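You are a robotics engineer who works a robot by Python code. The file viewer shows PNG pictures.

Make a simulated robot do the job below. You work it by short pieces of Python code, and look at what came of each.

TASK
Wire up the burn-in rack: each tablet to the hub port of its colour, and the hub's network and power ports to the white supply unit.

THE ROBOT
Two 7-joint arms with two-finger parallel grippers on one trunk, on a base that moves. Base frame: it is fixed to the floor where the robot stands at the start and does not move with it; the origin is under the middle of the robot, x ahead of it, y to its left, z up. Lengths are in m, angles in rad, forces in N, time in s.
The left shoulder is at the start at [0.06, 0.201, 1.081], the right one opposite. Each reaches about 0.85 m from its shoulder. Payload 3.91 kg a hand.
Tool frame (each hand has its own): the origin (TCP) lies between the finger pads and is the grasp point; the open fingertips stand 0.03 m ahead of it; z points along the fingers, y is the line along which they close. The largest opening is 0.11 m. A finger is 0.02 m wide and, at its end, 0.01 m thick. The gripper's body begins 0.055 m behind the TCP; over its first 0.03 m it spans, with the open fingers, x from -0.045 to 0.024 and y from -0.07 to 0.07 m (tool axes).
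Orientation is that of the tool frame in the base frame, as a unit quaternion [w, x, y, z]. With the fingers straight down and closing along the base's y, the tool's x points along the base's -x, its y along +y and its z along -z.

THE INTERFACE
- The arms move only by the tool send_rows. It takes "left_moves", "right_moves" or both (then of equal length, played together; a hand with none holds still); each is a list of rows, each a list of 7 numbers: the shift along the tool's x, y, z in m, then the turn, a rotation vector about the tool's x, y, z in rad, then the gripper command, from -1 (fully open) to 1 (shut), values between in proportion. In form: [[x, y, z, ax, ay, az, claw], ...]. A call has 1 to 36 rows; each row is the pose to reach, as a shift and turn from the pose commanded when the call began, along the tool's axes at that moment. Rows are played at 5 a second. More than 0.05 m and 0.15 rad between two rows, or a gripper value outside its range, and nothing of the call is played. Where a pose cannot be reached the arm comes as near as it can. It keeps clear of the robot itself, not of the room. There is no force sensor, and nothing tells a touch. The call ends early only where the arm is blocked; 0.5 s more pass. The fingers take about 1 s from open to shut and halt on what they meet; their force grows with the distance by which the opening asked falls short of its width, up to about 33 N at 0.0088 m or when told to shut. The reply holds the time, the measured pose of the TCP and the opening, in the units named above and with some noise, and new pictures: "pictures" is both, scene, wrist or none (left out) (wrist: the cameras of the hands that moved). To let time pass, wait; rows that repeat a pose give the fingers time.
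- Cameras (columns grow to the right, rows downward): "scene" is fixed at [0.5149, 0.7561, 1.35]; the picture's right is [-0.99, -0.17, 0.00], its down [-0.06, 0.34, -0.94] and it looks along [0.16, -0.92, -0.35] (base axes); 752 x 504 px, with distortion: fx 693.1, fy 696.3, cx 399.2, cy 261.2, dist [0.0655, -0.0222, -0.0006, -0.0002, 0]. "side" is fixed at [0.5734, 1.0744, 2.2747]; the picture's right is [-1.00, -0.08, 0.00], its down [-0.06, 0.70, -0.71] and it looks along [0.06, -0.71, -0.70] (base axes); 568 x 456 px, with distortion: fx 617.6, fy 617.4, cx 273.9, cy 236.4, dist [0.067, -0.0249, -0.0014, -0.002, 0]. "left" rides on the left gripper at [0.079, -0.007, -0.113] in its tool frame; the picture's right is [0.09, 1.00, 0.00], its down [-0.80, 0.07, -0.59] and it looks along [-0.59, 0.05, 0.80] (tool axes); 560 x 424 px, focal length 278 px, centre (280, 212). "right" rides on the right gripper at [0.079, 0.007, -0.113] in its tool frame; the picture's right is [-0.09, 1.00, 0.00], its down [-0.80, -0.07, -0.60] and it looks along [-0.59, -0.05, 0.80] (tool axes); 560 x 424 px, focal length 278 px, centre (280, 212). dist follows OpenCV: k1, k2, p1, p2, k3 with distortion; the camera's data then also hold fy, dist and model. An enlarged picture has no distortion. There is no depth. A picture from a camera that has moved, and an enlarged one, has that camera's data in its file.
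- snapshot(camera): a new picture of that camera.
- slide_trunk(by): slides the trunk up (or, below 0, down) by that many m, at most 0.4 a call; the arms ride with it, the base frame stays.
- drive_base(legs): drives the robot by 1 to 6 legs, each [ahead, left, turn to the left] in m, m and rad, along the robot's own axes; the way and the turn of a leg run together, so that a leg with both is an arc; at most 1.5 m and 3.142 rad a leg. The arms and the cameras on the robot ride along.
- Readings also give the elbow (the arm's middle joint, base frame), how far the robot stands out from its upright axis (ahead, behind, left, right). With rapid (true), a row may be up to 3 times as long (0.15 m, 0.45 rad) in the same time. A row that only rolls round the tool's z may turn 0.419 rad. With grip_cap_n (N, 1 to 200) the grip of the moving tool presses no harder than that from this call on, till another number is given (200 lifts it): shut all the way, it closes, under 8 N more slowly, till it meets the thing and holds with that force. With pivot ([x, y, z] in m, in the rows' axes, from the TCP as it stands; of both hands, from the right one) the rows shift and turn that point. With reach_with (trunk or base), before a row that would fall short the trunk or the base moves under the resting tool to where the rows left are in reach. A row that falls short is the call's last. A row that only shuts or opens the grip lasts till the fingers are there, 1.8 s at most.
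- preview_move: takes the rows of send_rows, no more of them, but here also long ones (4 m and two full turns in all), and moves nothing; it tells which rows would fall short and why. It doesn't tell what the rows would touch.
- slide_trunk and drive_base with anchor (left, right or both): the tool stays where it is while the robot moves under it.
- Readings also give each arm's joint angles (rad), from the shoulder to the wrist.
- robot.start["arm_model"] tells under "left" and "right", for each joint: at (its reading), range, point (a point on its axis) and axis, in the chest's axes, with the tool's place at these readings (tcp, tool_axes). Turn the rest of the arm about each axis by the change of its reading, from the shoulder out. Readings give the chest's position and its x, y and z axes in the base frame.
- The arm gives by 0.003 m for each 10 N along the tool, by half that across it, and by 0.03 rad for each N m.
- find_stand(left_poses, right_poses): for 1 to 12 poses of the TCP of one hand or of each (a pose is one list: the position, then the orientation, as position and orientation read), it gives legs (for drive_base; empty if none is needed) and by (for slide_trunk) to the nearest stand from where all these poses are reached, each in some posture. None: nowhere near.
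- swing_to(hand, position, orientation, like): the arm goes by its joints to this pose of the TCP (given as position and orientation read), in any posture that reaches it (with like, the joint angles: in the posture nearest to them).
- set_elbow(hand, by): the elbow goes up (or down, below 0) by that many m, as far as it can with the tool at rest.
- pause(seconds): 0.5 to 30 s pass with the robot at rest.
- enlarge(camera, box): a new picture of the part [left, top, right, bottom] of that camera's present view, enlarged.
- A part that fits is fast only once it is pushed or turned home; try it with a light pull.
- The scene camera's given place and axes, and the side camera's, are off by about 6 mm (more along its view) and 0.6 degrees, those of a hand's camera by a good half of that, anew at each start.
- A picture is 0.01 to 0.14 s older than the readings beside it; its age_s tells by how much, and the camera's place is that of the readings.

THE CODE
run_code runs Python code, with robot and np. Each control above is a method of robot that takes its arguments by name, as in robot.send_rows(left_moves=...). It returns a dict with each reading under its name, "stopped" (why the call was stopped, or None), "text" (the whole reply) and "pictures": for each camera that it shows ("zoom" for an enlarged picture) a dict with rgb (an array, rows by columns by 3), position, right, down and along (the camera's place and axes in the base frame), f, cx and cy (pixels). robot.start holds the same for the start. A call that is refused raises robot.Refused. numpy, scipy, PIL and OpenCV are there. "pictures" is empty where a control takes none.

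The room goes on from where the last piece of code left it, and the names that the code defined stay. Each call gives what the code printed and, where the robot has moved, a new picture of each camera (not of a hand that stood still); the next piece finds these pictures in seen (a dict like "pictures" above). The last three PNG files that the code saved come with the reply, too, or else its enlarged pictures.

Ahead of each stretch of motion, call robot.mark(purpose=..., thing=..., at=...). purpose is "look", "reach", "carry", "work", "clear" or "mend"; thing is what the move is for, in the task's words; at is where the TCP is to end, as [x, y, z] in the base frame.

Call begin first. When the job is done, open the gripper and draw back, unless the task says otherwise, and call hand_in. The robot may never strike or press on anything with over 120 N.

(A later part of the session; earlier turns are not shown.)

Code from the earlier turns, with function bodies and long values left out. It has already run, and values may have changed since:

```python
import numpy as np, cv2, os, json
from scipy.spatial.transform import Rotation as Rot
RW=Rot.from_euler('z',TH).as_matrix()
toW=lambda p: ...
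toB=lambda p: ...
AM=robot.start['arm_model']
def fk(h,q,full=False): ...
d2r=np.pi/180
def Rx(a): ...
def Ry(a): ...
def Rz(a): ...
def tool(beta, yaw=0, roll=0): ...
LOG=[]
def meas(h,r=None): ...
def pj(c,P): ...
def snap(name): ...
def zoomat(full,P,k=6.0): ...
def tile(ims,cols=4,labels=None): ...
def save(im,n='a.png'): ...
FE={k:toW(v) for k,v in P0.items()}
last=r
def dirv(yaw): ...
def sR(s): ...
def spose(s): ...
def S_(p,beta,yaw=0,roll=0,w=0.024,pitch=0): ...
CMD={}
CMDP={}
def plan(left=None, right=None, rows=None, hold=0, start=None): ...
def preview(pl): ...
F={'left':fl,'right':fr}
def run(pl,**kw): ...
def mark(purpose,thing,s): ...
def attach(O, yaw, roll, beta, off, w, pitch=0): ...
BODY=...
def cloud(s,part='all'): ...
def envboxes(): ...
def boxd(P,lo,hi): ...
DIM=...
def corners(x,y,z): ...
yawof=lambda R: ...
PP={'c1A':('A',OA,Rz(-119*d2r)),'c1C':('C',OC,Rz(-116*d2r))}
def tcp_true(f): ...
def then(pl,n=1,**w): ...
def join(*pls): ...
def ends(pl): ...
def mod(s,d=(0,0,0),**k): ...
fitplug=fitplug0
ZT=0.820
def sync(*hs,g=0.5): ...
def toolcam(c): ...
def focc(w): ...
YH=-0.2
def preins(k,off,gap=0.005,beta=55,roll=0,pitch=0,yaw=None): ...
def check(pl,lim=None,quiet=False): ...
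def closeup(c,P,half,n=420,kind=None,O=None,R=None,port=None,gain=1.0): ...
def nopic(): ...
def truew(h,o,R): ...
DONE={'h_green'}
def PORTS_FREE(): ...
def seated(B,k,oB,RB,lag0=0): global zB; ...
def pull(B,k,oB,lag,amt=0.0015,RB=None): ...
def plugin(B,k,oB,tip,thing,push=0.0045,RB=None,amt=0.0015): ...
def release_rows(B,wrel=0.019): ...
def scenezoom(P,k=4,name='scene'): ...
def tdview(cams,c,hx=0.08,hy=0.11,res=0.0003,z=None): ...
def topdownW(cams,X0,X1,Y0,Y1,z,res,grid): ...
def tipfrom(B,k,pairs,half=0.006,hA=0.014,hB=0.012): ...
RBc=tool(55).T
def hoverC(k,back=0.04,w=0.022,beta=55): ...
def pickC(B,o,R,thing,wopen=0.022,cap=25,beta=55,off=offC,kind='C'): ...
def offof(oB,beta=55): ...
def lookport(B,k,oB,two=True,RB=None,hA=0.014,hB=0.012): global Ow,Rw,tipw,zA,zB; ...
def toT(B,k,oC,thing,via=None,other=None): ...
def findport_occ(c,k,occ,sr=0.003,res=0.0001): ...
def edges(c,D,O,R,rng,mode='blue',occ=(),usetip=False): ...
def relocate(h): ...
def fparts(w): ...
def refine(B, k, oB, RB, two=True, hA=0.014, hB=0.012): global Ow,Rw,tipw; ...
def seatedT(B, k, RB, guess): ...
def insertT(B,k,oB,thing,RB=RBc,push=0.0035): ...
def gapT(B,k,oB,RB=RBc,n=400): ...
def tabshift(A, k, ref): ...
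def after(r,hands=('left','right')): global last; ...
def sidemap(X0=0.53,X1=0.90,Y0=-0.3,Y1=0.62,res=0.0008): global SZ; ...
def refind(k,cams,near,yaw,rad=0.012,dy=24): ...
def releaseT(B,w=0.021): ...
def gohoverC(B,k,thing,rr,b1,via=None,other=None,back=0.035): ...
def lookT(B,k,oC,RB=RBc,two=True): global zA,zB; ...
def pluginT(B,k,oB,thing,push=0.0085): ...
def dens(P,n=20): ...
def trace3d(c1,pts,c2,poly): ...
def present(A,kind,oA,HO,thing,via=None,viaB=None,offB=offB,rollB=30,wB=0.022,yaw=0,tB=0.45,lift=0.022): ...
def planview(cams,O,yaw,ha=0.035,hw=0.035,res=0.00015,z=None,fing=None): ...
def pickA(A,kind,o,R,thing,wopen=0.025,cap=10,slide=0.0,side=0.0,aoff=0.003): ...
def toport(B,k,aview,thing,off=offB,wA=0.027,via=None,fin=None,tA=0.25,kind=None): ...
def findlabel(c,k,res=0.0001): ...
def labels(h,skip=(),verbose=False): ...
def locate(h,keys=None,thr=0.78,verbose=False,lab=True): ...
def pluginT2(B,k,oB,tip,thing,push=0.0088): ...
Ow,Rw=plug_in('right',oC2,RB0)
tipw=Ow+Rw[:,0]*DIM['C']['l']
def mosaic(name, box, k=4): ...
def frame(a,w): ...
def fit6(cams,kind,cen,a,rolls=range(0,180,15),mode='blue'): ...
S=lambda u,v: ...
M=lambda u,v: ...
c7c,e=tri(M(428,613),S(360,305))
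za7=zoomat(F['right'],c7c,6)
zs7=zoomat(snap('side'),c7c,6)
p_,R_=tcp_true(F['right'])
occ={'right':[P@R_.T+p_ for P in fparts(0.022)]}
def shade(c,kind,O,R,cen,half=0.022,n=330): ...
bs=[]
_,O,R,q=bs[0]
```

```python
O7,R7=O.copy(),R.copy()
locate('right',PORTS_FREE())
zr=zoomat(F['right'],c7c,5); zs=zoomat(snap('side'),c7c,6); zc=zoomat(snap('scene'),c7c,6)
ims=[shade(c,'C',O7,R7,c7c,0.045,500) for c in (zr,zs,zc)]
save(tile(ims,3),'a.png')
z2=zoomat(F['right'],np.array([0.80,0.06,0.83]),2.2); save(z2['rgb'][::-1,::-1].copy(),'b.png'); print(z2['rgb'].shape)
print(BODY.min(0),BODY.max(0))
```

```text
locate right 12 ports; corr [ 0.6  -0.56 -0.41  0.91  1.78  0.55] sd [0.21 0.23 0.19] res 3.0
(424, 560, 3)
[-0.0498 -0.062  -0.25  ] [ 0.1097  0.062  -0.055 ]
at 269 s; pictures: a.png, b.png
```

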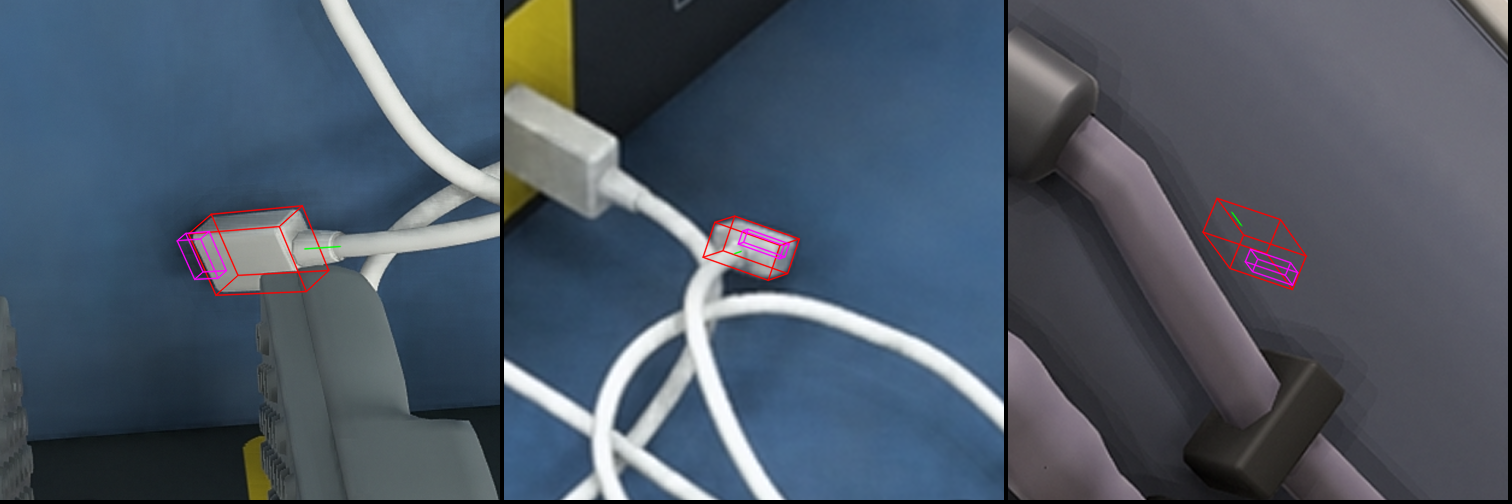

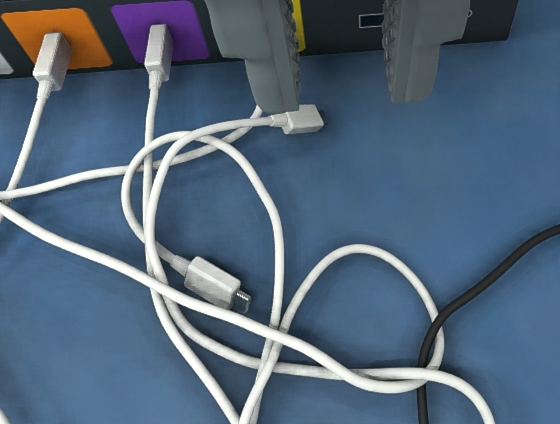

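```python
e7=Rot.from_matrix(R7).as_euler('ZYX',degrees=True); print(e7)
def fcloud(s,n=0.002):
    p,R=spose(s); out=[]
    for P in fparts(s[7]):
        lo,hi=P.min(0),P.max(0); g=np.stack(np.meshgrid(*[np.linspace(a,b,max(2,int((b-a)/n)+1)) for a,b in zip(lo,hi)]),-1).reshape(-1,3); out.append(g)
    return np.concatenate(out)@R.T+p
hy=FE['h_yellow']
for roll in (12,18,24,30):
  for off in ([-0.0083,0,0.0032],[-0.0095,0,0.0005],[-0.0105,0,-0.001]):
    for beta in (55,58):
        g=attach(O7,e7[0],roll,beta,off,0.020,e7[1]); C=fcloud(g); Bd=cloud(g,'body')
        print(roll,off,beta,'plug %.1f relief %.1f table %.1f hub %.1f | body hub %.1f tabs %.1f'%(boxd(C,hy+[-0.024,-0.004,-0.008],hy+[0,0.004,0.008])*1e3,boxd(C,hy+[-0.032,-0.003,-0.003],hy+[0,0.003,0.003])*1e3,(C[:,2].min()-ZT)*1e3,boxd(C,*envboxes()['hub'])*1e3,boxd(Bd,*envboxes()['hub'])*1e3,boxd(Bd,*envboxes()['tabs'])*1e3))
```

```text
[-62.5232  39.9402  11.6762]
12 [-0.0083, 0, 0.0032] 55 plug 2.7 relief 1.8 table 9.4 hub 16.7 | body hub 32.3 tabs 3.3
12 [-0.0083, 0, 0.0032] 58 plug 3.4 relief 2.1 table 8.9 hub 16.2 | body hub 30.2 tabs 2.1
12 [-0.0095, 0, 0.0005] 55 plug 1.3 relief -0.5 table 8.1 hub 17.4 | body hub 31.1 tabs 1.8
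12 [-0.0095, 0, 0.0005] 58 plug 1.7 relief -0.0 table 7.6 hub 17.0 | body hub 29.2 tabs 2.4
12 [-0.0105, 0, -0.001] 55 plug 0.7 relief -1.8 table 7.7 hub 17.9 | body hub 30.7 tabs 2.1
12 [-0.0105, 0, -0.001] 58 plug 1.1 relief -1.5 table 7.1 hub 17.5 | body hub 28.8 tabs 3.0
18 [-0.0083, 0, 0.0032] 55 plug 3.4 relief 3.1 table 7.6 hub 19.2 | body hub 35.5 tabs 10.5
18 [-0.0083, 0, 0.0032] 58 plug 3.5 relief 3.3 table 7.1 hub 18.7 | body hub 33.4 tabs 10.7
18 [-0.0095, 0, 0.0005] 55 plug 3.5 relief 0.8 table 6.4 hub 19.6 | body hub 34.5 tabs 10.3
18 [-0.0095, 0, 0.0005] 58 plug 3.4 relief 1.0 table 5.9 hub 19.2 | body hub 32.3 tabs 10.4
18 [-0.0105, 0, -0.001] 55 plug 2.8 relief -0.6 table 6.0 hub 20.0 | body hub 34.2 tabs 10.4
18 [-0.0105, 0, -0.001] 58 plug 3.3 relief -0.3 table 5.5 hub 19.5 | body hub 32.0 tabs 10.0
24 [-0.0083, 0, 0.0032] 55 plug 3.5 relief 4.3 table 5.8 hub 21.9 | body hub 39.2 tabs 18.9
24 [-0.0083, 0, 0.0032] 58 plug 3.6 relief 4.5 table 5.3 hub 21.5 | body hub 37.1 tabs 19.3
24 [-0.0095, 0, 0.0005] 55 plug 3.4 relief 2.0 table 4.7 hub 22.1 | body hub 38.2 tabs 18.6
24 [-0.0095, 0, 0.0005] 58 plug 3.3 relief 2.1 table 4.2 hub 21.7 | body hub 36.0 tabs 18.5
24 [-0.0105, 0, -0.001] 55 plug 3.2 relief 0.2 table 4.3 hub 22.3 | body hub 37.9 tabs 18.2
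24 [-0.0105, 0, -0.001] 58 plug 3.2 relief 0.7 table 3.8 hub 21.9 | body hub 35.7 tabs 18.4
30 [-0.0083, 0, 0.0032] 55 plug 4.5 relief 5.5 table 4.0 hub 24.0 | body hub 43.4 tabs 27.4
30 [-0.0083, 0, 0.0032] 58 plug 4.7 relief 5.6 table 3.6 hub 23.8 | body hub 41.2 tabs 27.6
30 [-0.0095, 0, 0.0005] 55 plug 2.7 relief 3.1 table 3.0 hub 23.9 | body hub 42.4 tabs 26.7
30 [-0.0095, 0, 0.0005] 58 plug 3.0 relief 3.2 table 2.5 hub 23.7 | body hub 40.2 tabs 27.0
30 [-0.0105, 0, -0.001] 55 plug 2.7 relief 1.4 table 2.7 hub 24.0 | body hub 42.1 tabs 26.4
30 [-0.0105, 0, -0.001] 58 plug 2.8 relief 1.8 table 2.2 hub 23.8 | body hub 39.9 tabs 26.8
at 269 s; pictures: none, as the robot has not moved
```

```python
off7=np.array([-0.009,0,0.001])
g=attach(O7,e7[0],24,55,off7,0.021,e7[1]); hv=mod(g,-0.032*sR(g)[:,2])
mid=mod(g,-0.06*sR(g)[:,2]+[-0.008,0,0.004],yaw=-54,pitch=34,roll=21,beta=59)
p=plan(right=[mid,hv],hold=1); check(p); print(preview(p)['text'][:400])
p2=plan(right=[g],start=ends(p)); check(p2); print(preview(join(p,p2))['text'][:300])
pi_=preins('t_purple',off7,roll=90)
up=mod(g,-0.03*sR(g)[:,2]); near=mod(pi_,[-0.022,-0.004,0.0],roll=86)
m2=(up+near)/2; m2[0]=0.815; m2[2]=0.925; m2[4]=-25; m2[5]=12
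p3=plan(right=[up,m2,near,pi_],start=ends(p2)); check(p3); print(preview(join(p,p2,p3))['text'][:400])
```

```text
rows 16 clear: {'rb-tabs': (28.5, 14)}
every row is in reach
rows 3 clear: {'rb-tabs': (18.8, 2), 'rf-hub': (21.5, 2), 'rf-table': (4.7, 2)}
every row is in reach
rows 19 clear: {'rb-tabs': (23.1, 0), 'rf-hub': (25.5, 0), 'rf-tabs': (12.5, 18), 'rf-table': (18.4, 0)}
every row is in reach
at 269 s; pictures: scene, side
```

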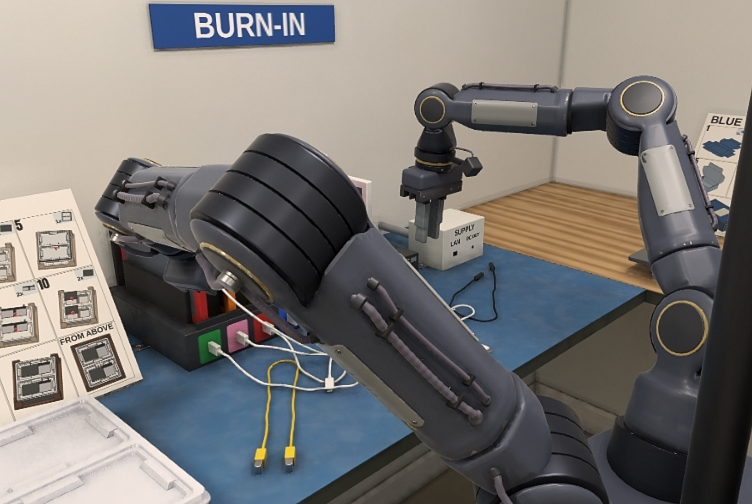

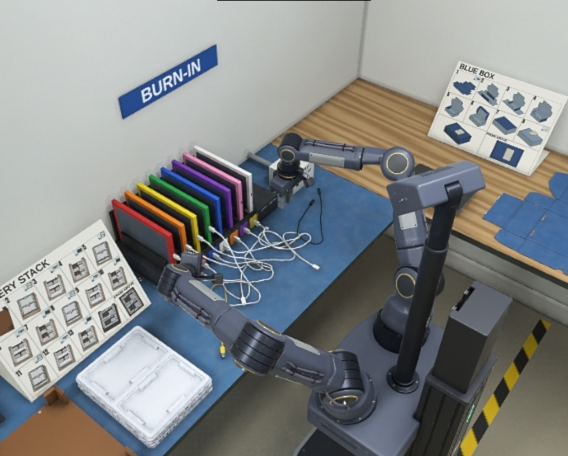

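```python
zr_old=zr; zs_old=zs
mark('reach','purple tablet cable plug',hv); run(p)
locate('right',PORTS_FREE())
zr=zoomat(F['right'],c7c,3.5)
p_,R_=tcp_true(F['right']); occ=[P@R_.T+p_ for P in fparts(0.022)]
O2,R2,q=fitplug([zr,zr_old,zs_old],'C',O7,R7,free=range(6),rngs=(.002,.001,.0005),prior=np.array([.004,.004,.004,.3,.3,.3]))
print(O2,Rot.from_matrix(R2).as_euler('ZYX',degrees=True),q)
save(tile([shade(c,'C',O2,R2,c7c,0.035,500) for c in (zr,zr_old,zs_old)],3))
```

```text
t=272.1 stopped=None
 right tip[0.8341 0.043  0.8647] err[-0.4  0.8  2.1] rot[-1.  2. -2.] w=0.0219 q=[ 0.3  0.7  0.5  1.4 -0.6  0.9  1.6] el[ 0.49 -0.1   1.18]
locate right 2 ports; corr [ 0.56  0.81 -0.14  0.19 -0.09  0.05] sd [0.39 0.22 0.52] res 0.5
[0.8464 0.0431 0.8264] [-62.1379  39.8099  10.7587] (106, 0.21)
at 272 s; pictures: scene, right, side, a.png
```

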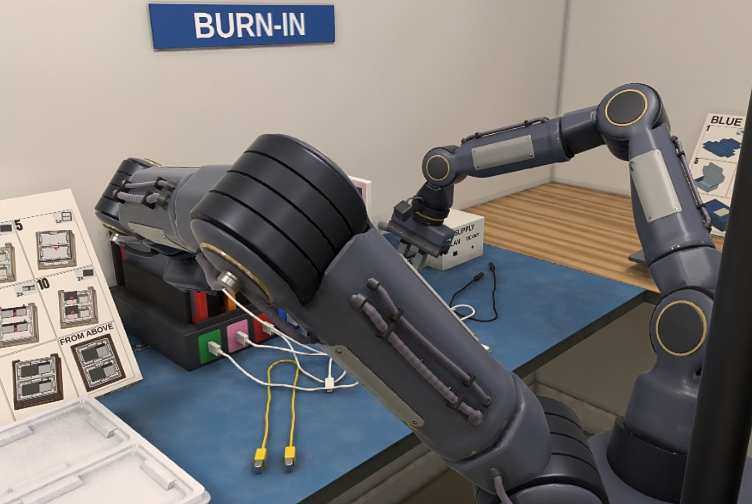

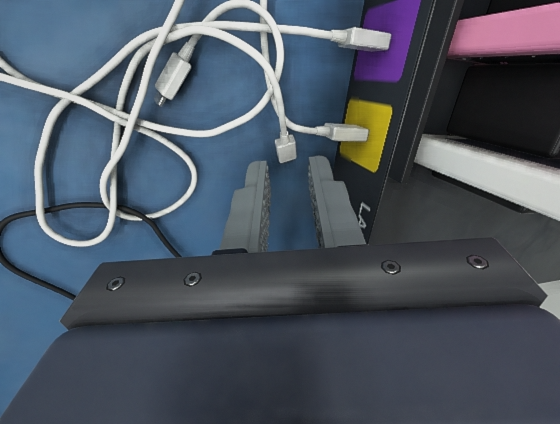

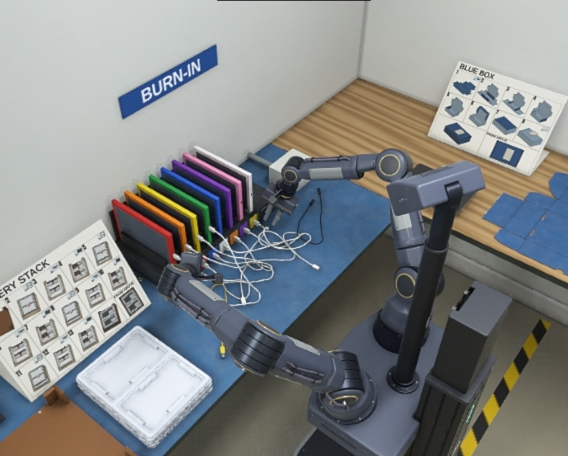

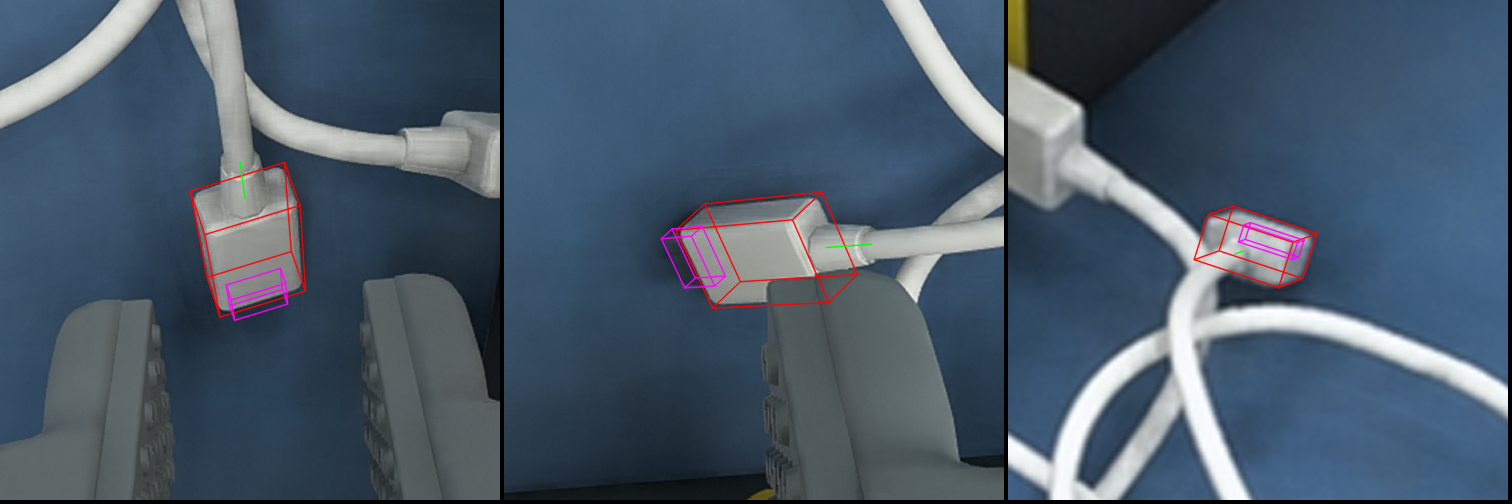

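```python
B='right'
o,Rr=truew(B,O2,R2); sync(B,g=0.9); e=Rot.from_matrix(Rr).as_euler('ZYX',degrees=True)
g=attach(o,e[0],23,55,off7,0.020,e[1]+0.5)
p=then(plan(right=[mod(g,-0.01*sR(g)[:,2]),g],hold=1),right=0.0); check(p)
mark('reach','purple tablet cable plug',g); r=run(p,grip_cap_n=25)
w=r['right_grip_width']; locate(B,PORTS_FREE()); p_,R_=tcp_true(F[B])
z=zoomat(F[B],c7c,6); oN=tool(55).T@(-off7)+[0,0,.03]
oC,RC,q=fitplug([toolcam(z)],'C',oN,RBc,free=(0,1,2,4),rngs=(.002,.001,.0005),occ=focc(w+0.002),prior=np.array([.002,.001,.002,.1,.1,.1]))
print(oN,oC,np.degrees(Rot.from_matrix(RBc.T@RC).as_rotvec()),q)
save(tile([shade(toolcam(z),'C',oC,RC,oC-RC[:,0]*0.011,0.02,500),closeup(zoomat(snap('side'),c7c,6),c7c,0.04,500)],2))
```

```text
rows 6 clear: {'rb-tabs': (17.4, 3), 'rf-hub': (20.8, 5), 'rf-tabs': (29.8, 5), 'rf-table': (5.4, 5)}
t=274.4 stopped=None
 right tip[0.8439 0.0476 0.8338] err[ 0.8 -0.8  0.8] rot[-1. -5. -0.] w=0.0124 q=[ 0.3  0.7  0.5  1.3 -0.6  0.9  1.6] el[ 0.5  -0.1   1.16]
locate right 2 ports; corr [-0.1   0.63 -1.11  0.11  0.14  0.08] sd [0.38 0.19 0.47] res 0.6
[-0.0068  0.      0.036 ] [-0.0054  0.      0.0361] [0.     6.1777 0.    ] (51, 0.7)
at 274 s; pictures: scene, right, side, a.png
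```

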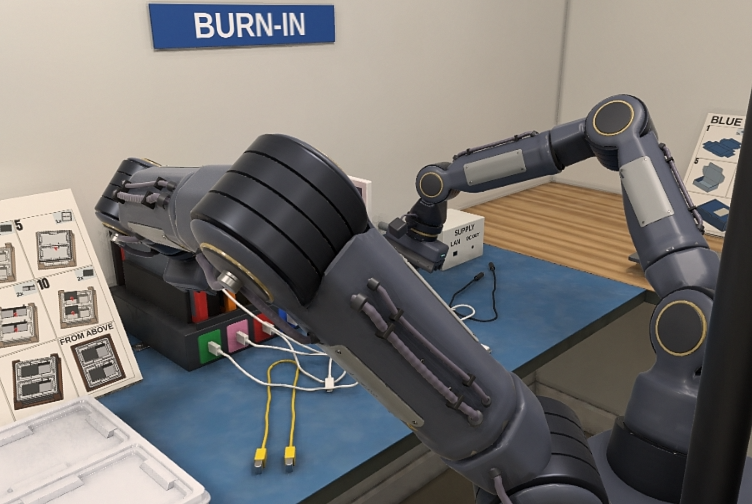

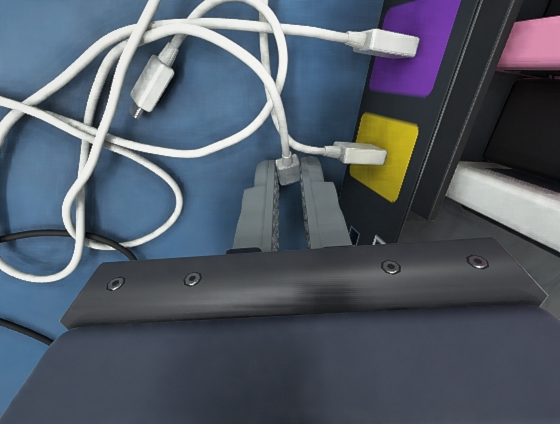

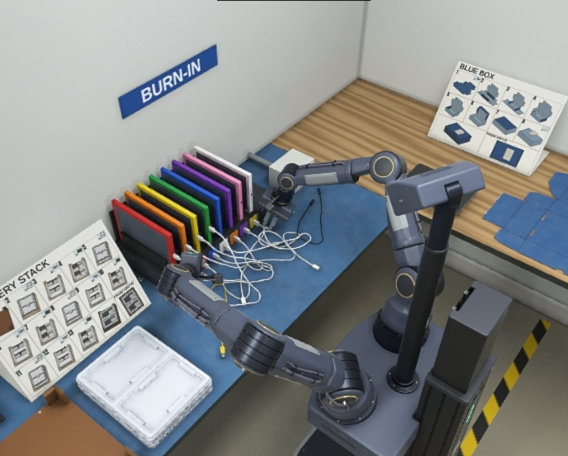

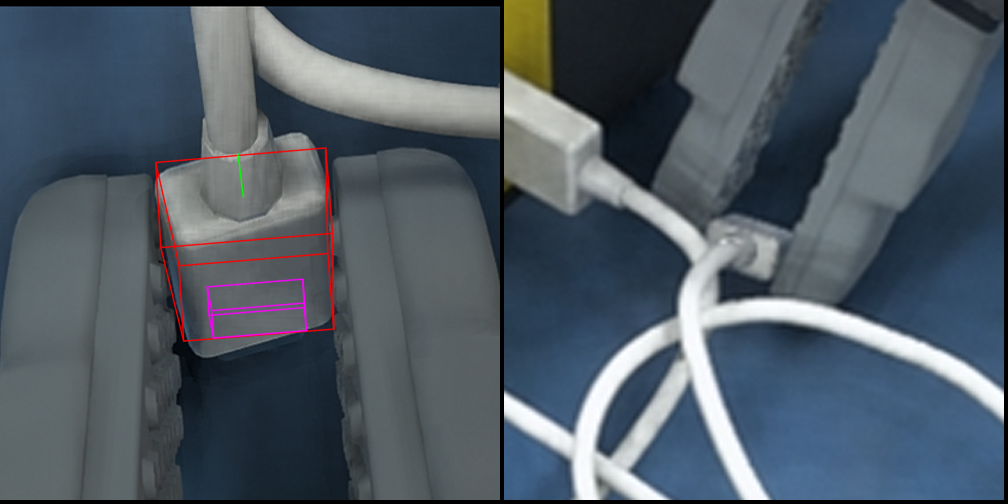

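```python
p_,R_=tcp_true(F[B]); tz=toolcam(z)
o0=R_.T@(O2-p_); r0=R_.T@R2
print('before grip, in tool',o0,np.degrees(Rot.from_matrix(RBc.T@r0).as_rotvec()))
res=[]
for mode in ('rgb','blue'):
    oC,RC,q=fitplug([tz],'C',o0,r0,free=range(6),mode=mode,rngs=(.0015,.001,.0005),occ=focc(w+0.001),prior=np.array([.002,.002,.002,.15,.15,.15]))
    print(mode,oC,np.degrees(Rot.from_matrix(RBc.T@RC).as_rotvec()),q); res.append((oC,RC))
save(tile([closeup(tz,oC-RC[:,0]*0.011,0.013,500,gain=1.3)]+[shade(tz,'C',a,b,oC-RC[:,0]*0.011,0.013,500) for a,b in res],3))
```

```text
before grip, in tool [-0.0065 -0.0006  0.0355] [-12.4215  -0.3619  -0.0268]
rgb [-0.0075 -0.0001  0.0372] [-12.6357  -1.1704  -0.094 ] (95, 0.25)
blue [-0.0075 -0.0001  0.0373] [-12.5843  -1.0907  -0.2476] (56, 0.3)
at 274 s; pictures: a.png
```

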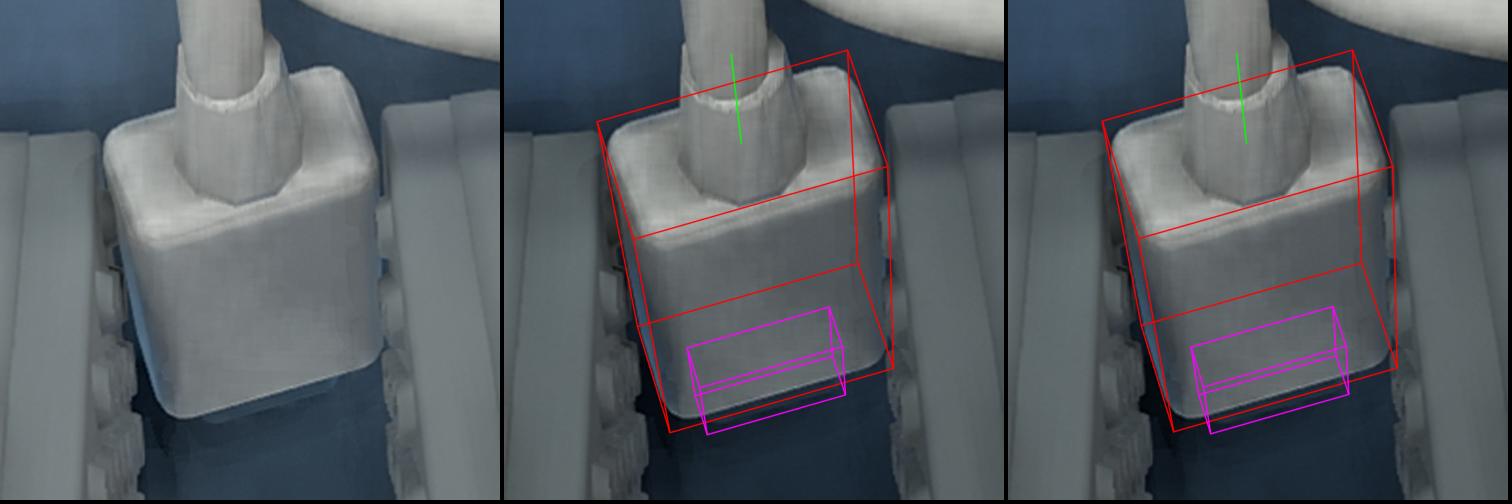

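```python
def holdst(O,Rp,oB,RB,beta=55,w=0.0):
    Rt=Rp@RB.T; e=Rot.from_matrix(Rt@tool(beta).T).as_euler('ZYX',degrees=True)
    return S_(np.array(O)-Rt@(np.array(oB)-[0,0,0.03]),beta,e[0],e[2],w,e[1])
oC=np.array([-0.007,0,0.0364]); RC=RBc@Rot.from_rotvec(np.radians([-12.6,-0.7,0])).as_matrix()
k='t_purple'; RP=Rz(YH*d2r)@Rx(np.pi/2)
pi_=holdst(FE[k]-dirv(YH)*(0.006+0.006),RP,oC,RC); print(pi_)
c=CMD[B]; up=mod(c,-0.028*sR(c)[:,2]); near=mod(pi_,[-0.022,-0.004,0.0],roll=pi_[6]-4)
m2=(up+near)/2; m2[0]=0.815; m2[2]=0.925; m2[4]=-25; m2[5]=12
p=plan(right=[up,m2,near,pi_],hold=1); check(p); print(preview(p)['text'][:300])
```

```text
[  0.8718   0.1644   0.9644  55.       0.4944  -0.0767 102.5997   0.    ]
rows 21 clear: {'rb-tabs': (21.5, 0), 'rf-hub': (28.8, 0), 'rf-tabs': (13.8, 19), 'rf-table': (19.9, 0)}
every row is in reach
at 274 s; pictures: scene, side
```

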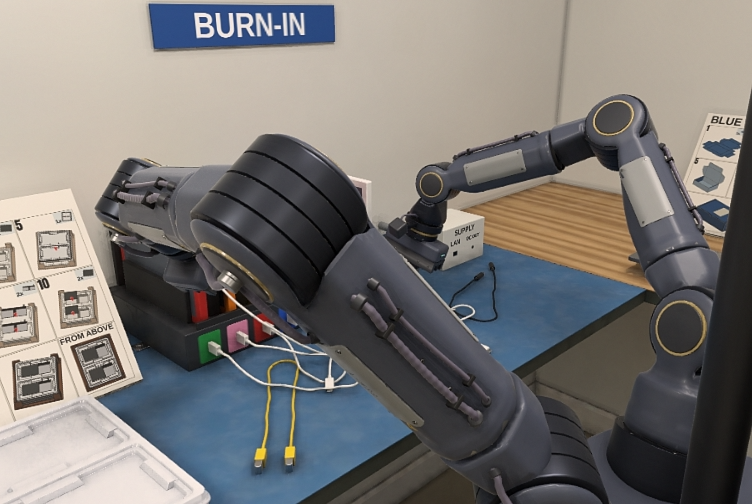

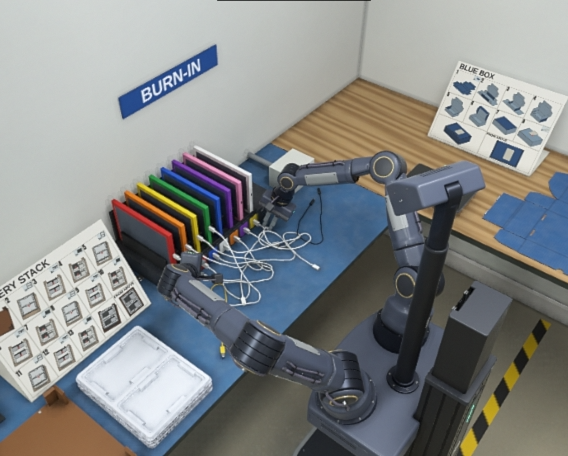

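```python
mark('carry','purple tablet cable plug',pi_); r=run(p,grip_cap_n=30)
locate('right',PORTS_FREE()); locate('left',PORTS_FREE(),0.72)
oC2,im=lookT(B,k,oC,RC); save(im)
```

```text
time_s: 279.4
left_position: [0.879, -0.0472, 1.0313]
left_orientation: [-0.025, 0.054, 0.897, -0.438]
left_grip_width: 0.0238
left_joint angles: [0.803, 0.412, 0.885, 1.525, 0.197, 0.965, 0.29]
left_elbow: [0.6743, 0.3269, 1.2037]
right_position: [0.7587, -0.3568, 0.9646]
right_orientation: [0.406, 0.398, 0.54, 0.621]
right_grip_width: 0.0124
right_joint angles: [0.99, 1.585, 1.662, 1.688, -0.853, 0.365, 0.688]
right_elbow: [0.2704, -0.4403, 0.8487]
right joints allow a turn about the tool's z of: [4.014, -4.014]
trunk travel left (down, up): [-0.395, 0.195]
robot x, y, heading: [0.3224, 0.0827, -0.587]
stands out: [0.63, 0.287, 0.472, 0.545]
chest position: [0.3271, 0.0804, 0.9515]
chest axes: [[0.831, -0.5563, -0.002], [0.5563, 0.831, 0.0], [0.0017, -0.0012, 1.0]]
stopped in row 19 (right hand): the arm was blocked; the commanded pose is now the measured one
t=279.4 stopped=stopped in row 19 (right hand): the arm was blocked; the commanded pose is now the measured one
 right tip[0.8444 0.1528 0.966 ] err[-27.3 -11.6   1.6] rot[-104.   -9.  -16.] w=0.0124 q=[ 1.   1.6  1.7  1.7 -0.9  0.4  0.7] el[ 0.47 -0.21  0.85]
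locate right 6 ports; corr [0.64 0.81 0.79 1.25 0.11 0.44] sd [0.28 0.2  0.24] res 1.2
locate left 12 ports; corr [-0.15  0.98  0.95  0.03  0.03 -0.9 ] sd [0.33 0.27 0.35] res 1.4
right port score 0.97; left port score 0.90; (98, 0.43) in hand [-0.0067 -0.0001  0.0364] tip-port [-32.84 -10.8    2.27]
at 279 s; pictures: scene, right, side, a.png
```

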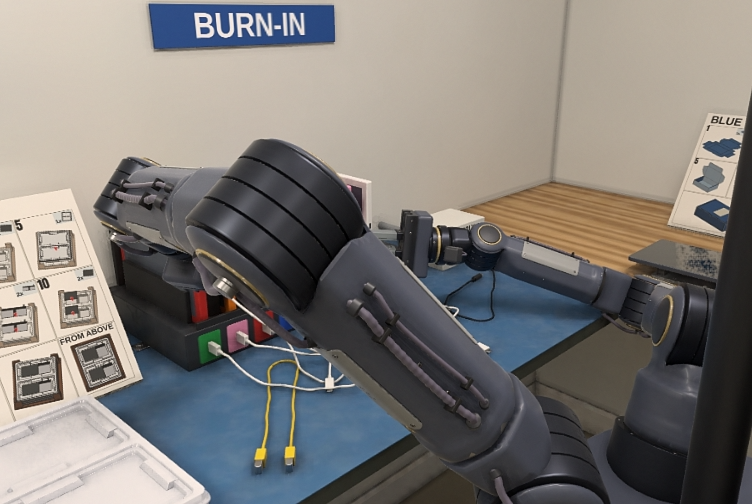

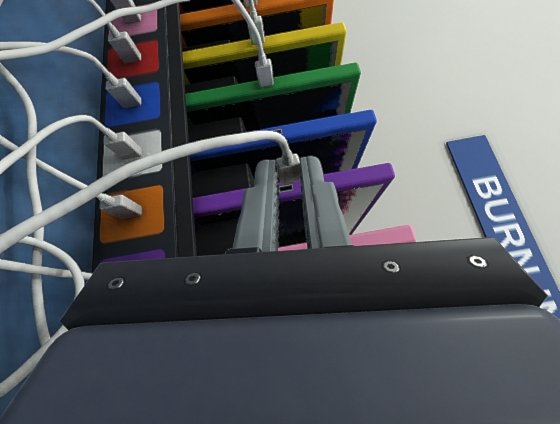

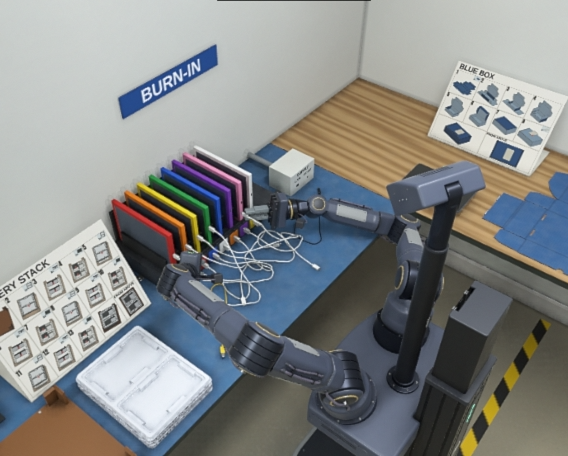

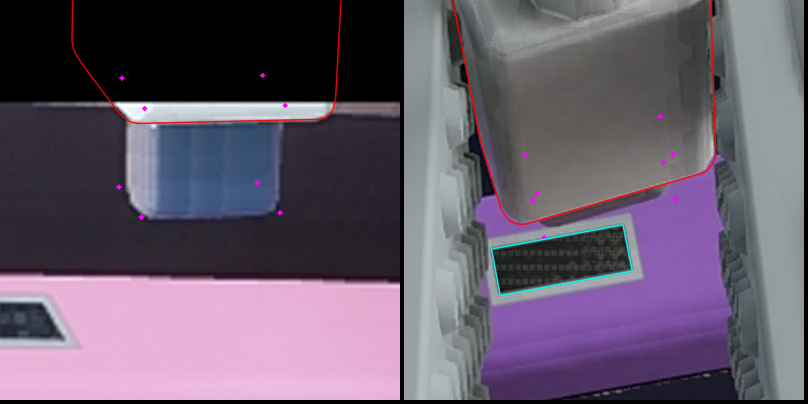

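```python
for t in LOG[-3:]: print([l for l in t.split('\n') if 'heading' in l or 'chest pos' in l or 'right_joint' in l or 'right_elbow' in l])
sc=snap('scene'); sd=snap('side'); P=np.array([0.54,-0.17,0.84])
save(tile([zoomat(sc,P,3.5)['rgb'],zoomat(sd,P,4)['rgb']],2))
print(AM['right']['range'])
```

```text
['right_joint angles: [0.283, 0.674, 0.457, 1.36, -0.552, 0.942, 1.63]', 'right_elbow: [0.3483, -0.3526, 1.1771]', 'robot x, y, heading: [0.3223, 0.0826, -0.587]', 'chest position: [0.3271, 0.0804, 0.9516]']
['right_joint angles: [0.291, 0.747, 0.461, 1.342, -0.592, 0.908, 1.628]', 'right_elbow: [0.362, -0.3617, 1.1615]', 'robot x, y, heading: [0.3223, 0.0826, -0.587]', 'chest position: [0.3272, 0.0804, 0.9515]']
['right_joint angles: [0.99, 1.585, 1.662, 1.688, -0.853, 0.365, 0.688]', 'right_elbow: [0.2704, -0.4403, 0.8487]', 'robot x, y, heading: [0.3224, 0.0827, -0.587]', 'chest position: [0.3271, 0.0804, 0.9515]']
[[-2.25147, 2.25147], [-1.46608, 2.05949], [-2.56563, 2.56563], [0.03491, 2.6529], [-2.86234, 2.86234], [-2.00713, 2.00713], [-3.00197, 3.00197]]
at 279 s; pictures: a.png
```

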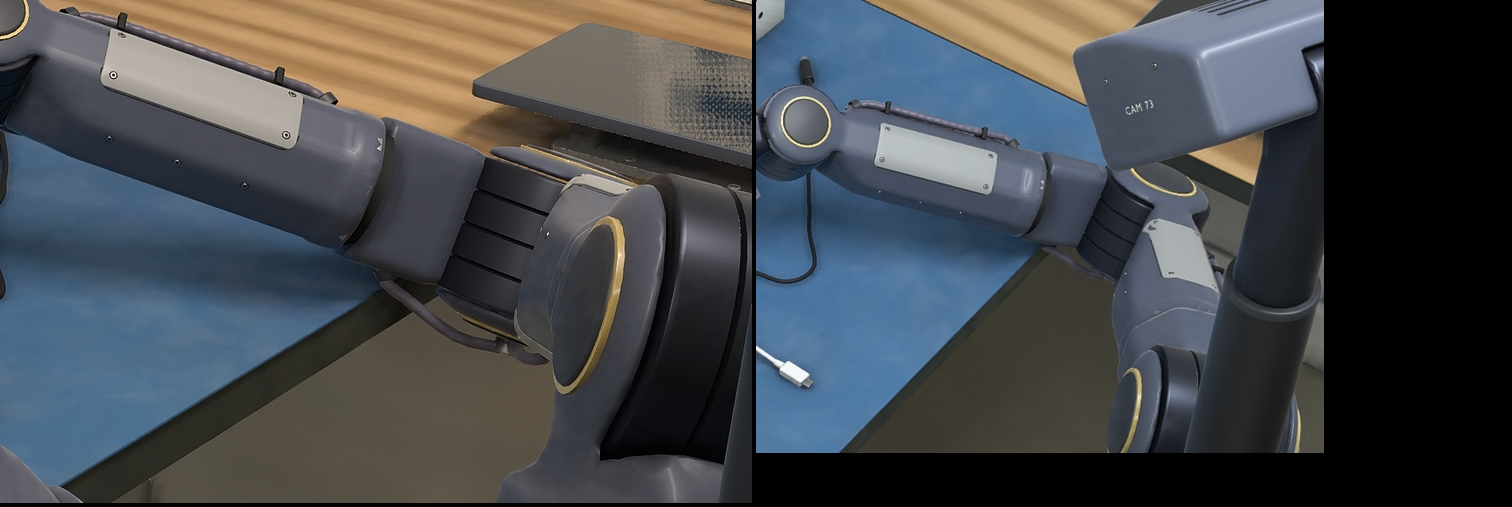

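```python
def chest(r=None):
    r=r or last; return toW(np.array(r['chest position'])), RW.T@np.array(r['chest axes']).T
def selfmotion(h,q,n=40,step=0.06):
    m=AM[h]; lo,hi=np.array(m['range']).T; P,Rt=fk(h,q); pc,Rc=chest(); out=[]
    for sg in (1,-1):
        qq=np.array(q,float); prev=None
        for i in range(n):
            p,R,pts,axs=fk(h,qq,True); J=np.r_[np.cross(axs,p-pts).T,0.3*axs.T]; v=np.linalg.svd(J)[2][-1]
            if prev is None: v=v*np.sign(v[2])*sg
            elif v@prev<0: v=-v
            prev=v; qq=qq+v*step
            for _ in range(2):
                p,R,pts,axs=fk(h,qq,True); J=np.r_[np.cross(axs,p-pts).T,0.3*axs.T]; qq=qq+np.linalg.pinv(J)@np.r_[P-p,0.3*Rot.from_matrix(Rt@R.T).as_rotvec()]
            if (qq<lo).any() or (qq>hi).any(): break
            out.append((sg*(i+1),qq.copy(),pc+Rc@pts[3]))
    return sorted(out,key=lambda t:t[0])
q0=np.array(last['right_joint angles']); pc,Rc=chest(); p_,R_,pts,axs=fk('right',q0,True); print(pc+Rc@p_,meas('right')[0]); print(pts@Rc.T+pc)
for i,q,el in selfmotion('right',q0)[::4]: print(i,np.round(q,2),np.round(el,3))
```

```text
[0.8283 0.1293 0.9662] [0.8286 0.1282 0.9646]
[[ 0.2855  0.1034  0.8005]
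 [ 0.2857  0.0482  0.9517]
 [ 0.3416 -0.0308  0.9213]
 [ 0.472  -0.2149  0.8501]
 [ 0.548  -0.1579  0.8806]
 [ 0.7097 -0.0366  0.9453]
 [ 0.7502  0.0201  0.9524]]
-40 [ 0.93  1.14  1.2   1.69  0.92  0.39 -0.75] [ 0.471 -0.23   1.001]
-36 [ 0.95  1.2   1.27  1.69  0.75  0.34 -0.62] [ 0.47  -0.234  0.98 ]
-32 [ 0.96  1.25  1.32  1.69  0.57  0.3  -0.49] [ 0.47  -0.235  0.963]
-28 [ 0.97  1.29  1.37  1.69  0.4   0.28 -0.34] [ 0.469 -0.236  0.948]
-24 [ 0.98  1.33  1.41  1.69  0.22  0.27 -0.19] [ 0.469 -0.235  0.935]
-20 [ 0.99  1.36  1.44  1.69  0.04  0.26 -0.04] [ 0.469 -0.234  0.922]
-16 [ 0.99  1.4   1.48  1.69 -0.14  0.27  0.11] [ 0.469 -0.232  0.91 ]
-12 [ 0.99  1.44  1.52  1.69 -0.32  0.28  0.26] [ 0.47  -0.23   0.897]
-8 [ 0.99  1.48  1.56  1.69 -0.5   0.29  0.41] [ 0.47  -0.227  0.884]
-4 [ 0.99  1.53  1.61  1.69 -0.68  0.32  0.55] [ 0.471 -0.222  0.868]
1 [ 0.99  1.6   1.68  1.69 -0.9   0.38  0.72] [ 0.472 -0.213  0.845]
5 [ 0.98  1.68  1.75  1.69 -1.07  0.45  0.83] [ 0.474 -0.201  0.823]
9 [ 0.96  1.77  1.84  1.69 -1.22  0.54  0.92] [ 0.478 -0.183  0.797]
13 [ 0.92  1.86  1.95  1.69 -1.36  0.65  0.97] [ 0.482 -0.16   0.771]
17 [ 0.87  1.96  2.08  1.69 -1.48  0.76  1.  ] [ 0.487 -0.131  0.748]
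21 [ 0.8   2.06  2.22  1.69 -1.58  0.89  1.01] [ 0.493 -0.099  0.729]
at 279 s; pictures: none, as the robot has not moved
```

```python
p_old=p
pm,Rm=meas('right'); robot.mark(purpose='mend',thing='purple tablet cable plug',at=[float(v) for v in toB(pm)])
r=robot.set_elbow(hand='right',by=0.16); LOG.append(r['text']); print(r['text'][-300:])
pm,Rm=meas('right',r); e=Rot.from_matrix(Rm@tool(55).T).as_euler('ZYX',degrees=True)
CMD['right']=S_(pm+0.03*Rm[:,2],55,e[0],e[2],0.0,e[1]); CMDP['right']=spose(CMD['right']); after(r,['right']); print(CMD['right'])
# a predictor of the arm's posture along a plan
def simq(h,ss,q0=None,W=None,pull=0.0,qn=None):
    q=np.array(last[h+'_joint angles'] if q0 is None else q0,float); pc,Rc=chest(); out=[]; lo,hi=np.array(AM[h]['range']).T
    for s in ss:
        P,Rt=spose(s); P=Rc.T@(P-pc); Rt=Rc.T@Rt
        for _ in range(6):
            p,R,pts,axs=fk(h,q,True); J=np.r_[np.cross(axs,p-pts).T,0.3*axs.T]; e=np.r_[P-p,0.3*Rot.from_matrix(Rt@R.T).as_rotvec()]
            Jp=np.linalg.pinv(J); q=np.clip(q+0.6*Jp@e+(0 if qn is None else pull*(np.eye(7)-Jp@J)@(qn-q)),lo,hi)
        out.append(np.r_[q,pc+Rc@fk(h,q,True)[2][3]])
    return np.array(out)
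print(np.round(simq('right',p_old['right'][:18],[0.291,0.747,0.461,1.342,-0.592,0.908,1.628])[::3],2))
print(np.round(simq('right',p_old['right'][:18],[0.291,0.747,0.461,1.342,-0.592,0.908,1.628])[-1],2))
```

```text
ight_elbow: [0.262, -0.4506, 1.0092]
trunk travel left (down, up): [-0.395, 0.195]
robot x, y, heading: [0.3223, 0.0826, -0.587]
stands out: [0.63, 0.287, 0.471, 0.555]
chest position: [0.3263, 0.0805, 0.9517]
chest axes: [[0.8308, -0.5565, -0.0021], [0.5565, 0.8308, 0.0001], [0.0017, -0.0012, 1.0]]
t=281.8 stopped=None
 right tip[0.8434 0.153  0.9668] err[-0.8  1.   0.4] rot[ 1. -1.  1.] w=0.0124 q=[ 0.9  1.1  1.2  1.7  1.   0.4 -0.8] el[ 0.47 -0.23  1.01]
[ 0.8443  0.1521  0.9664 55.     -0.4632 -0.681  96.5622  0.    ]
[[ 0.3   0.72  0.47  1.34 -0.58  0.94  1.62  0.5  -0.1   1.17]
 [ 0.29  0.61  0.49  1.45 -0.6   0.88  1.63  0.47 -0.1   1.19]
 [ 0.34  0.45  0.5   1.75 -0.73  0.44  1.62  0.43 -0.1   1.22]
 [ 0.65  0.48  0.76  1.92 -0.77  0.01  1.42  0.41 -0.14  1.2 ]
 [ 1.    0.92  1.26  1.89 -0.99  0.03  1.24  0.43 -0.23  1.07]
 [ 1.01  1.54  1.64  1.73 -1.01  0.36  0.86  0.47 -0.22  0.86]]
[ 0.95  1.7   1.73  1.65 -0.96  0.43  0.74  0.48 -0.19  0.82]
at 282 s; pictures: scene, side
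```

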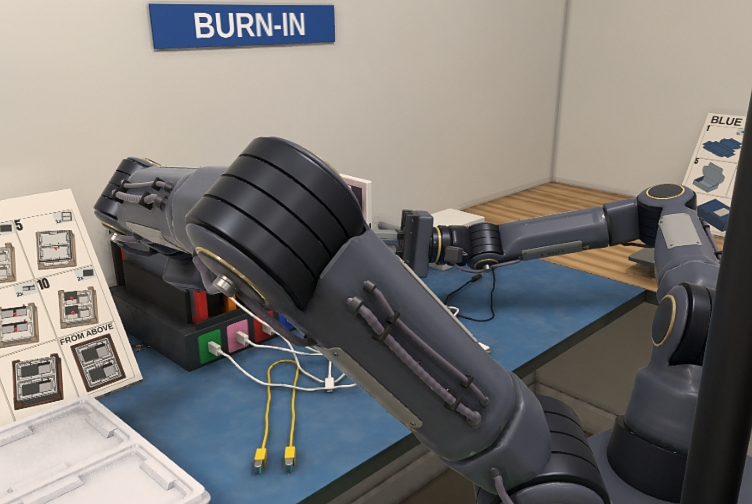

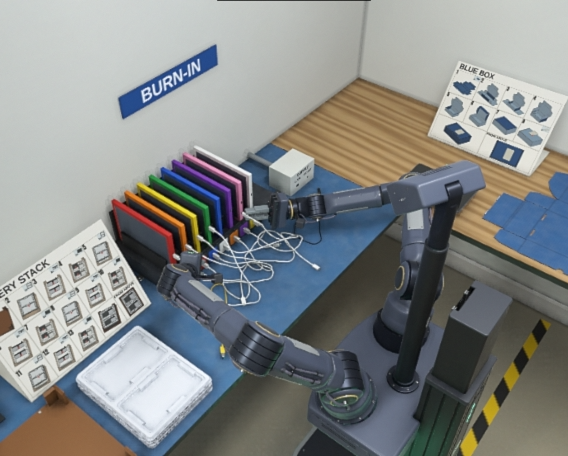

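```python
_check=check
def check(pl,lim=None,quiet=False,q0=None):
    _check(pl,lim,quiet)
    for h,ss in pl.items():
        Q=simq(h,ss,(q0 or {}).get(h)); lo,hi=np.array(AM[h]['range']).T; mg=np.minimum(Q[:,:7]-lo,hi-Q[:,:7])
        if not quiet: print(' ',h,'elbow low %.2f'%Q[:,9].min(),'end',np.round(Q[-1],2),'margin %.2f (j%d)'%(mg.min(),mg.min(0).argmin()+1))
        assert Q[:,9].min()>0.92,'elbow low'
oC=oC2; pi_=holdst(FE[k]-dirv(YH)*(0.006+0.0055),RP,oC,RC)
p=plan(right=[mod(pi_,[-0.012,-0.002,0],roll=pi_[6]-1),pi_],hold=1); check(p)
mark('carry','purple tablet cable plug',pi_); r=run(p)
locate('right',PORTS_FREE()); locate('left',PORTS_FREE(),0.72)
oC2,im=lookT(B,k,oC,RC); save(im)
p_,R_=tcp_true(F[B]); occ=[P@R_.T+p_ for P in fparts(last['right_grip_width']+0.001)]
O6,R6,q=fitplug([zA,zB],'C',Ow,Rw,free=range(6),mode='rgb',rngs=(.0008,.0004),occ=occ,prior=np.array([.001,.001,.001,.1,.1,.1]))
print(q,np.round((O6+R6[:,0]*0.006-FE[k])*1e3,2),np.degrees(Rot.from_matrix(R6@RP.T).as_rotvec()),np.degrees(Rot.from_matrix(Rw@RP.T).as_rotvec()))
save(tile([closeup(zA,tipw,0.03,500),shade(zA,'C',O6,R6,tipw,0.02,500),shade(zB,'C',O6,R6,tipw-[0.008,0,0],0.018,500)],3),'b.png')
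```

```text
rows 5 clear: {'rf-tabs': (13.1, 3)}
  right elbow low 0.98 end [ 0.84  1.21  1.14  1.57  0.99  0.48 -0.77  0.5  -0.21  0.98] margin 0.85 (j2)
t=283.0 stopped=None
 right tip[0.8715 0.165  0.9669] err[-1.   0.8  2.4] rot[-1. -1. -1.] w=0.0124 q=[ 0.8  1.2  1.1  1.6  1.   0.5 -0.8] el[ 0.5  -0.21  0.99]
locate right 7 ports; corr [ 1.18  0.03 -1.53  3.55  1.34  0.19] sd [0.23 0.17 0.23] res 1.6
locate left 11 ports; corr [ 0.82  0.93  1.1   0.13 -0.46 -0.95] sd [0.34 0.27 0.36] res 1.4
right port score 0.96; left port score 0.96; (126, 0.44) in hand [-0.0066 -0.0001  0.0365] tip-port [-5.37  0.82  0.93]
(123, 0.41) [-5.37  0.83  0.88] [-0.0781  0.2092  0.0473] [ 0.1831 -0.0018 -0.0117]
at 283 s; pictures: scene, right, side, a.png, b.png
```

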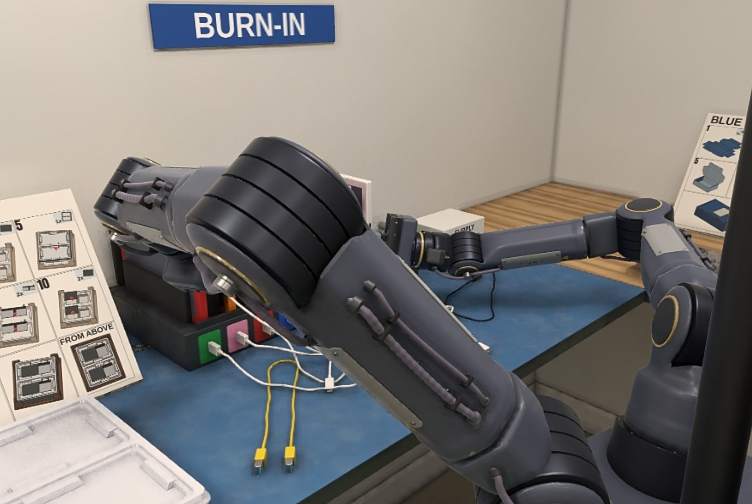

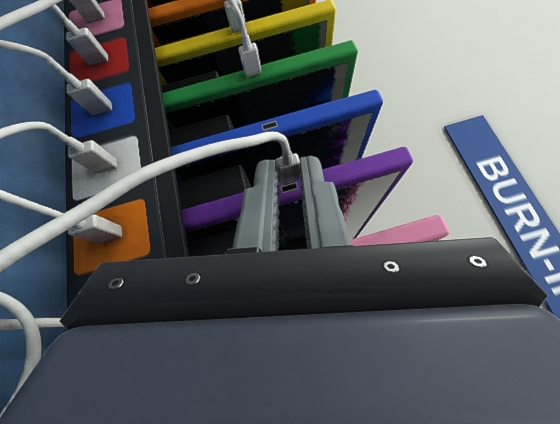

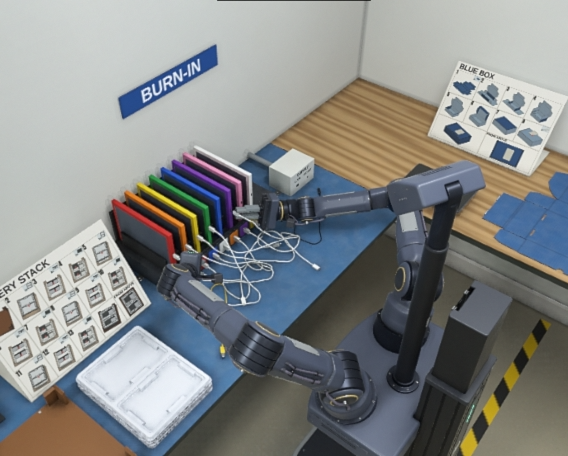

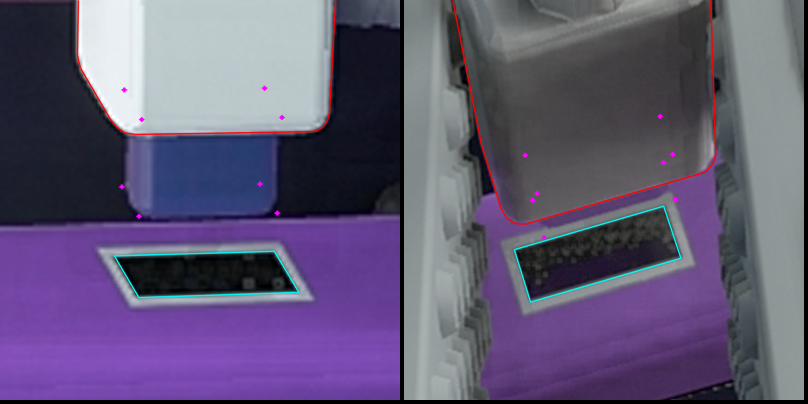

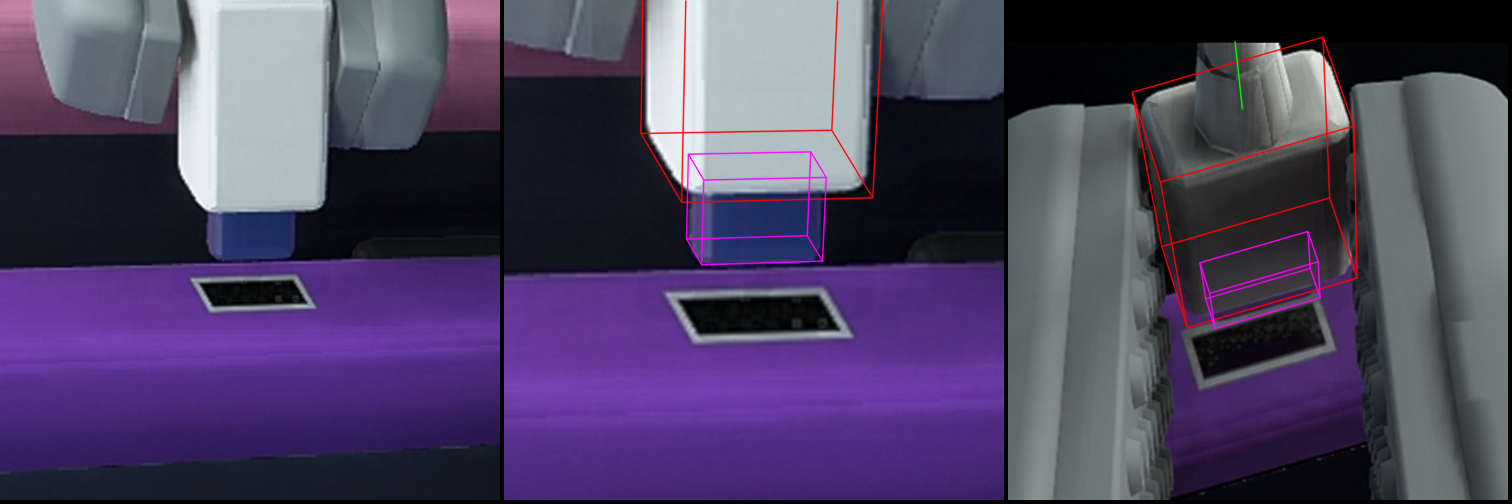

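```python
ok=pluginT(B,k,oC2,'purple tablet cable plug')
```

```text
t=285.5 stopped=None
 right tip[0.8852 0.1658 0.9641] err[-7.3  1.9 -0.1] rot[-3. -9. 20.] w=0.0117 q=[ 0.8  1.2  1.1  1.5  1.   0.5 -0.7] el[ 0.51 -0.2   0.99]
front-port 2.10 (39, 0.21) lag 6.4
tablet slid 2.4
t=286.5 stopped=None
 right tip[0.8839 0.1657 0.9643] err[ 0.2  1.8 -0. ] rot[-5. -2. -2.] w=0.0116 q=[ 0.8  1.2  1.1  1.5  1.   0.5 -0.7] el[ 0.5  -0.2   0.99]
front-port 0.79 (38, 0.49) lag -1.2
tablet slid 0.6
FAST
at 287 s; pictures: scene, right, side, a.png
```

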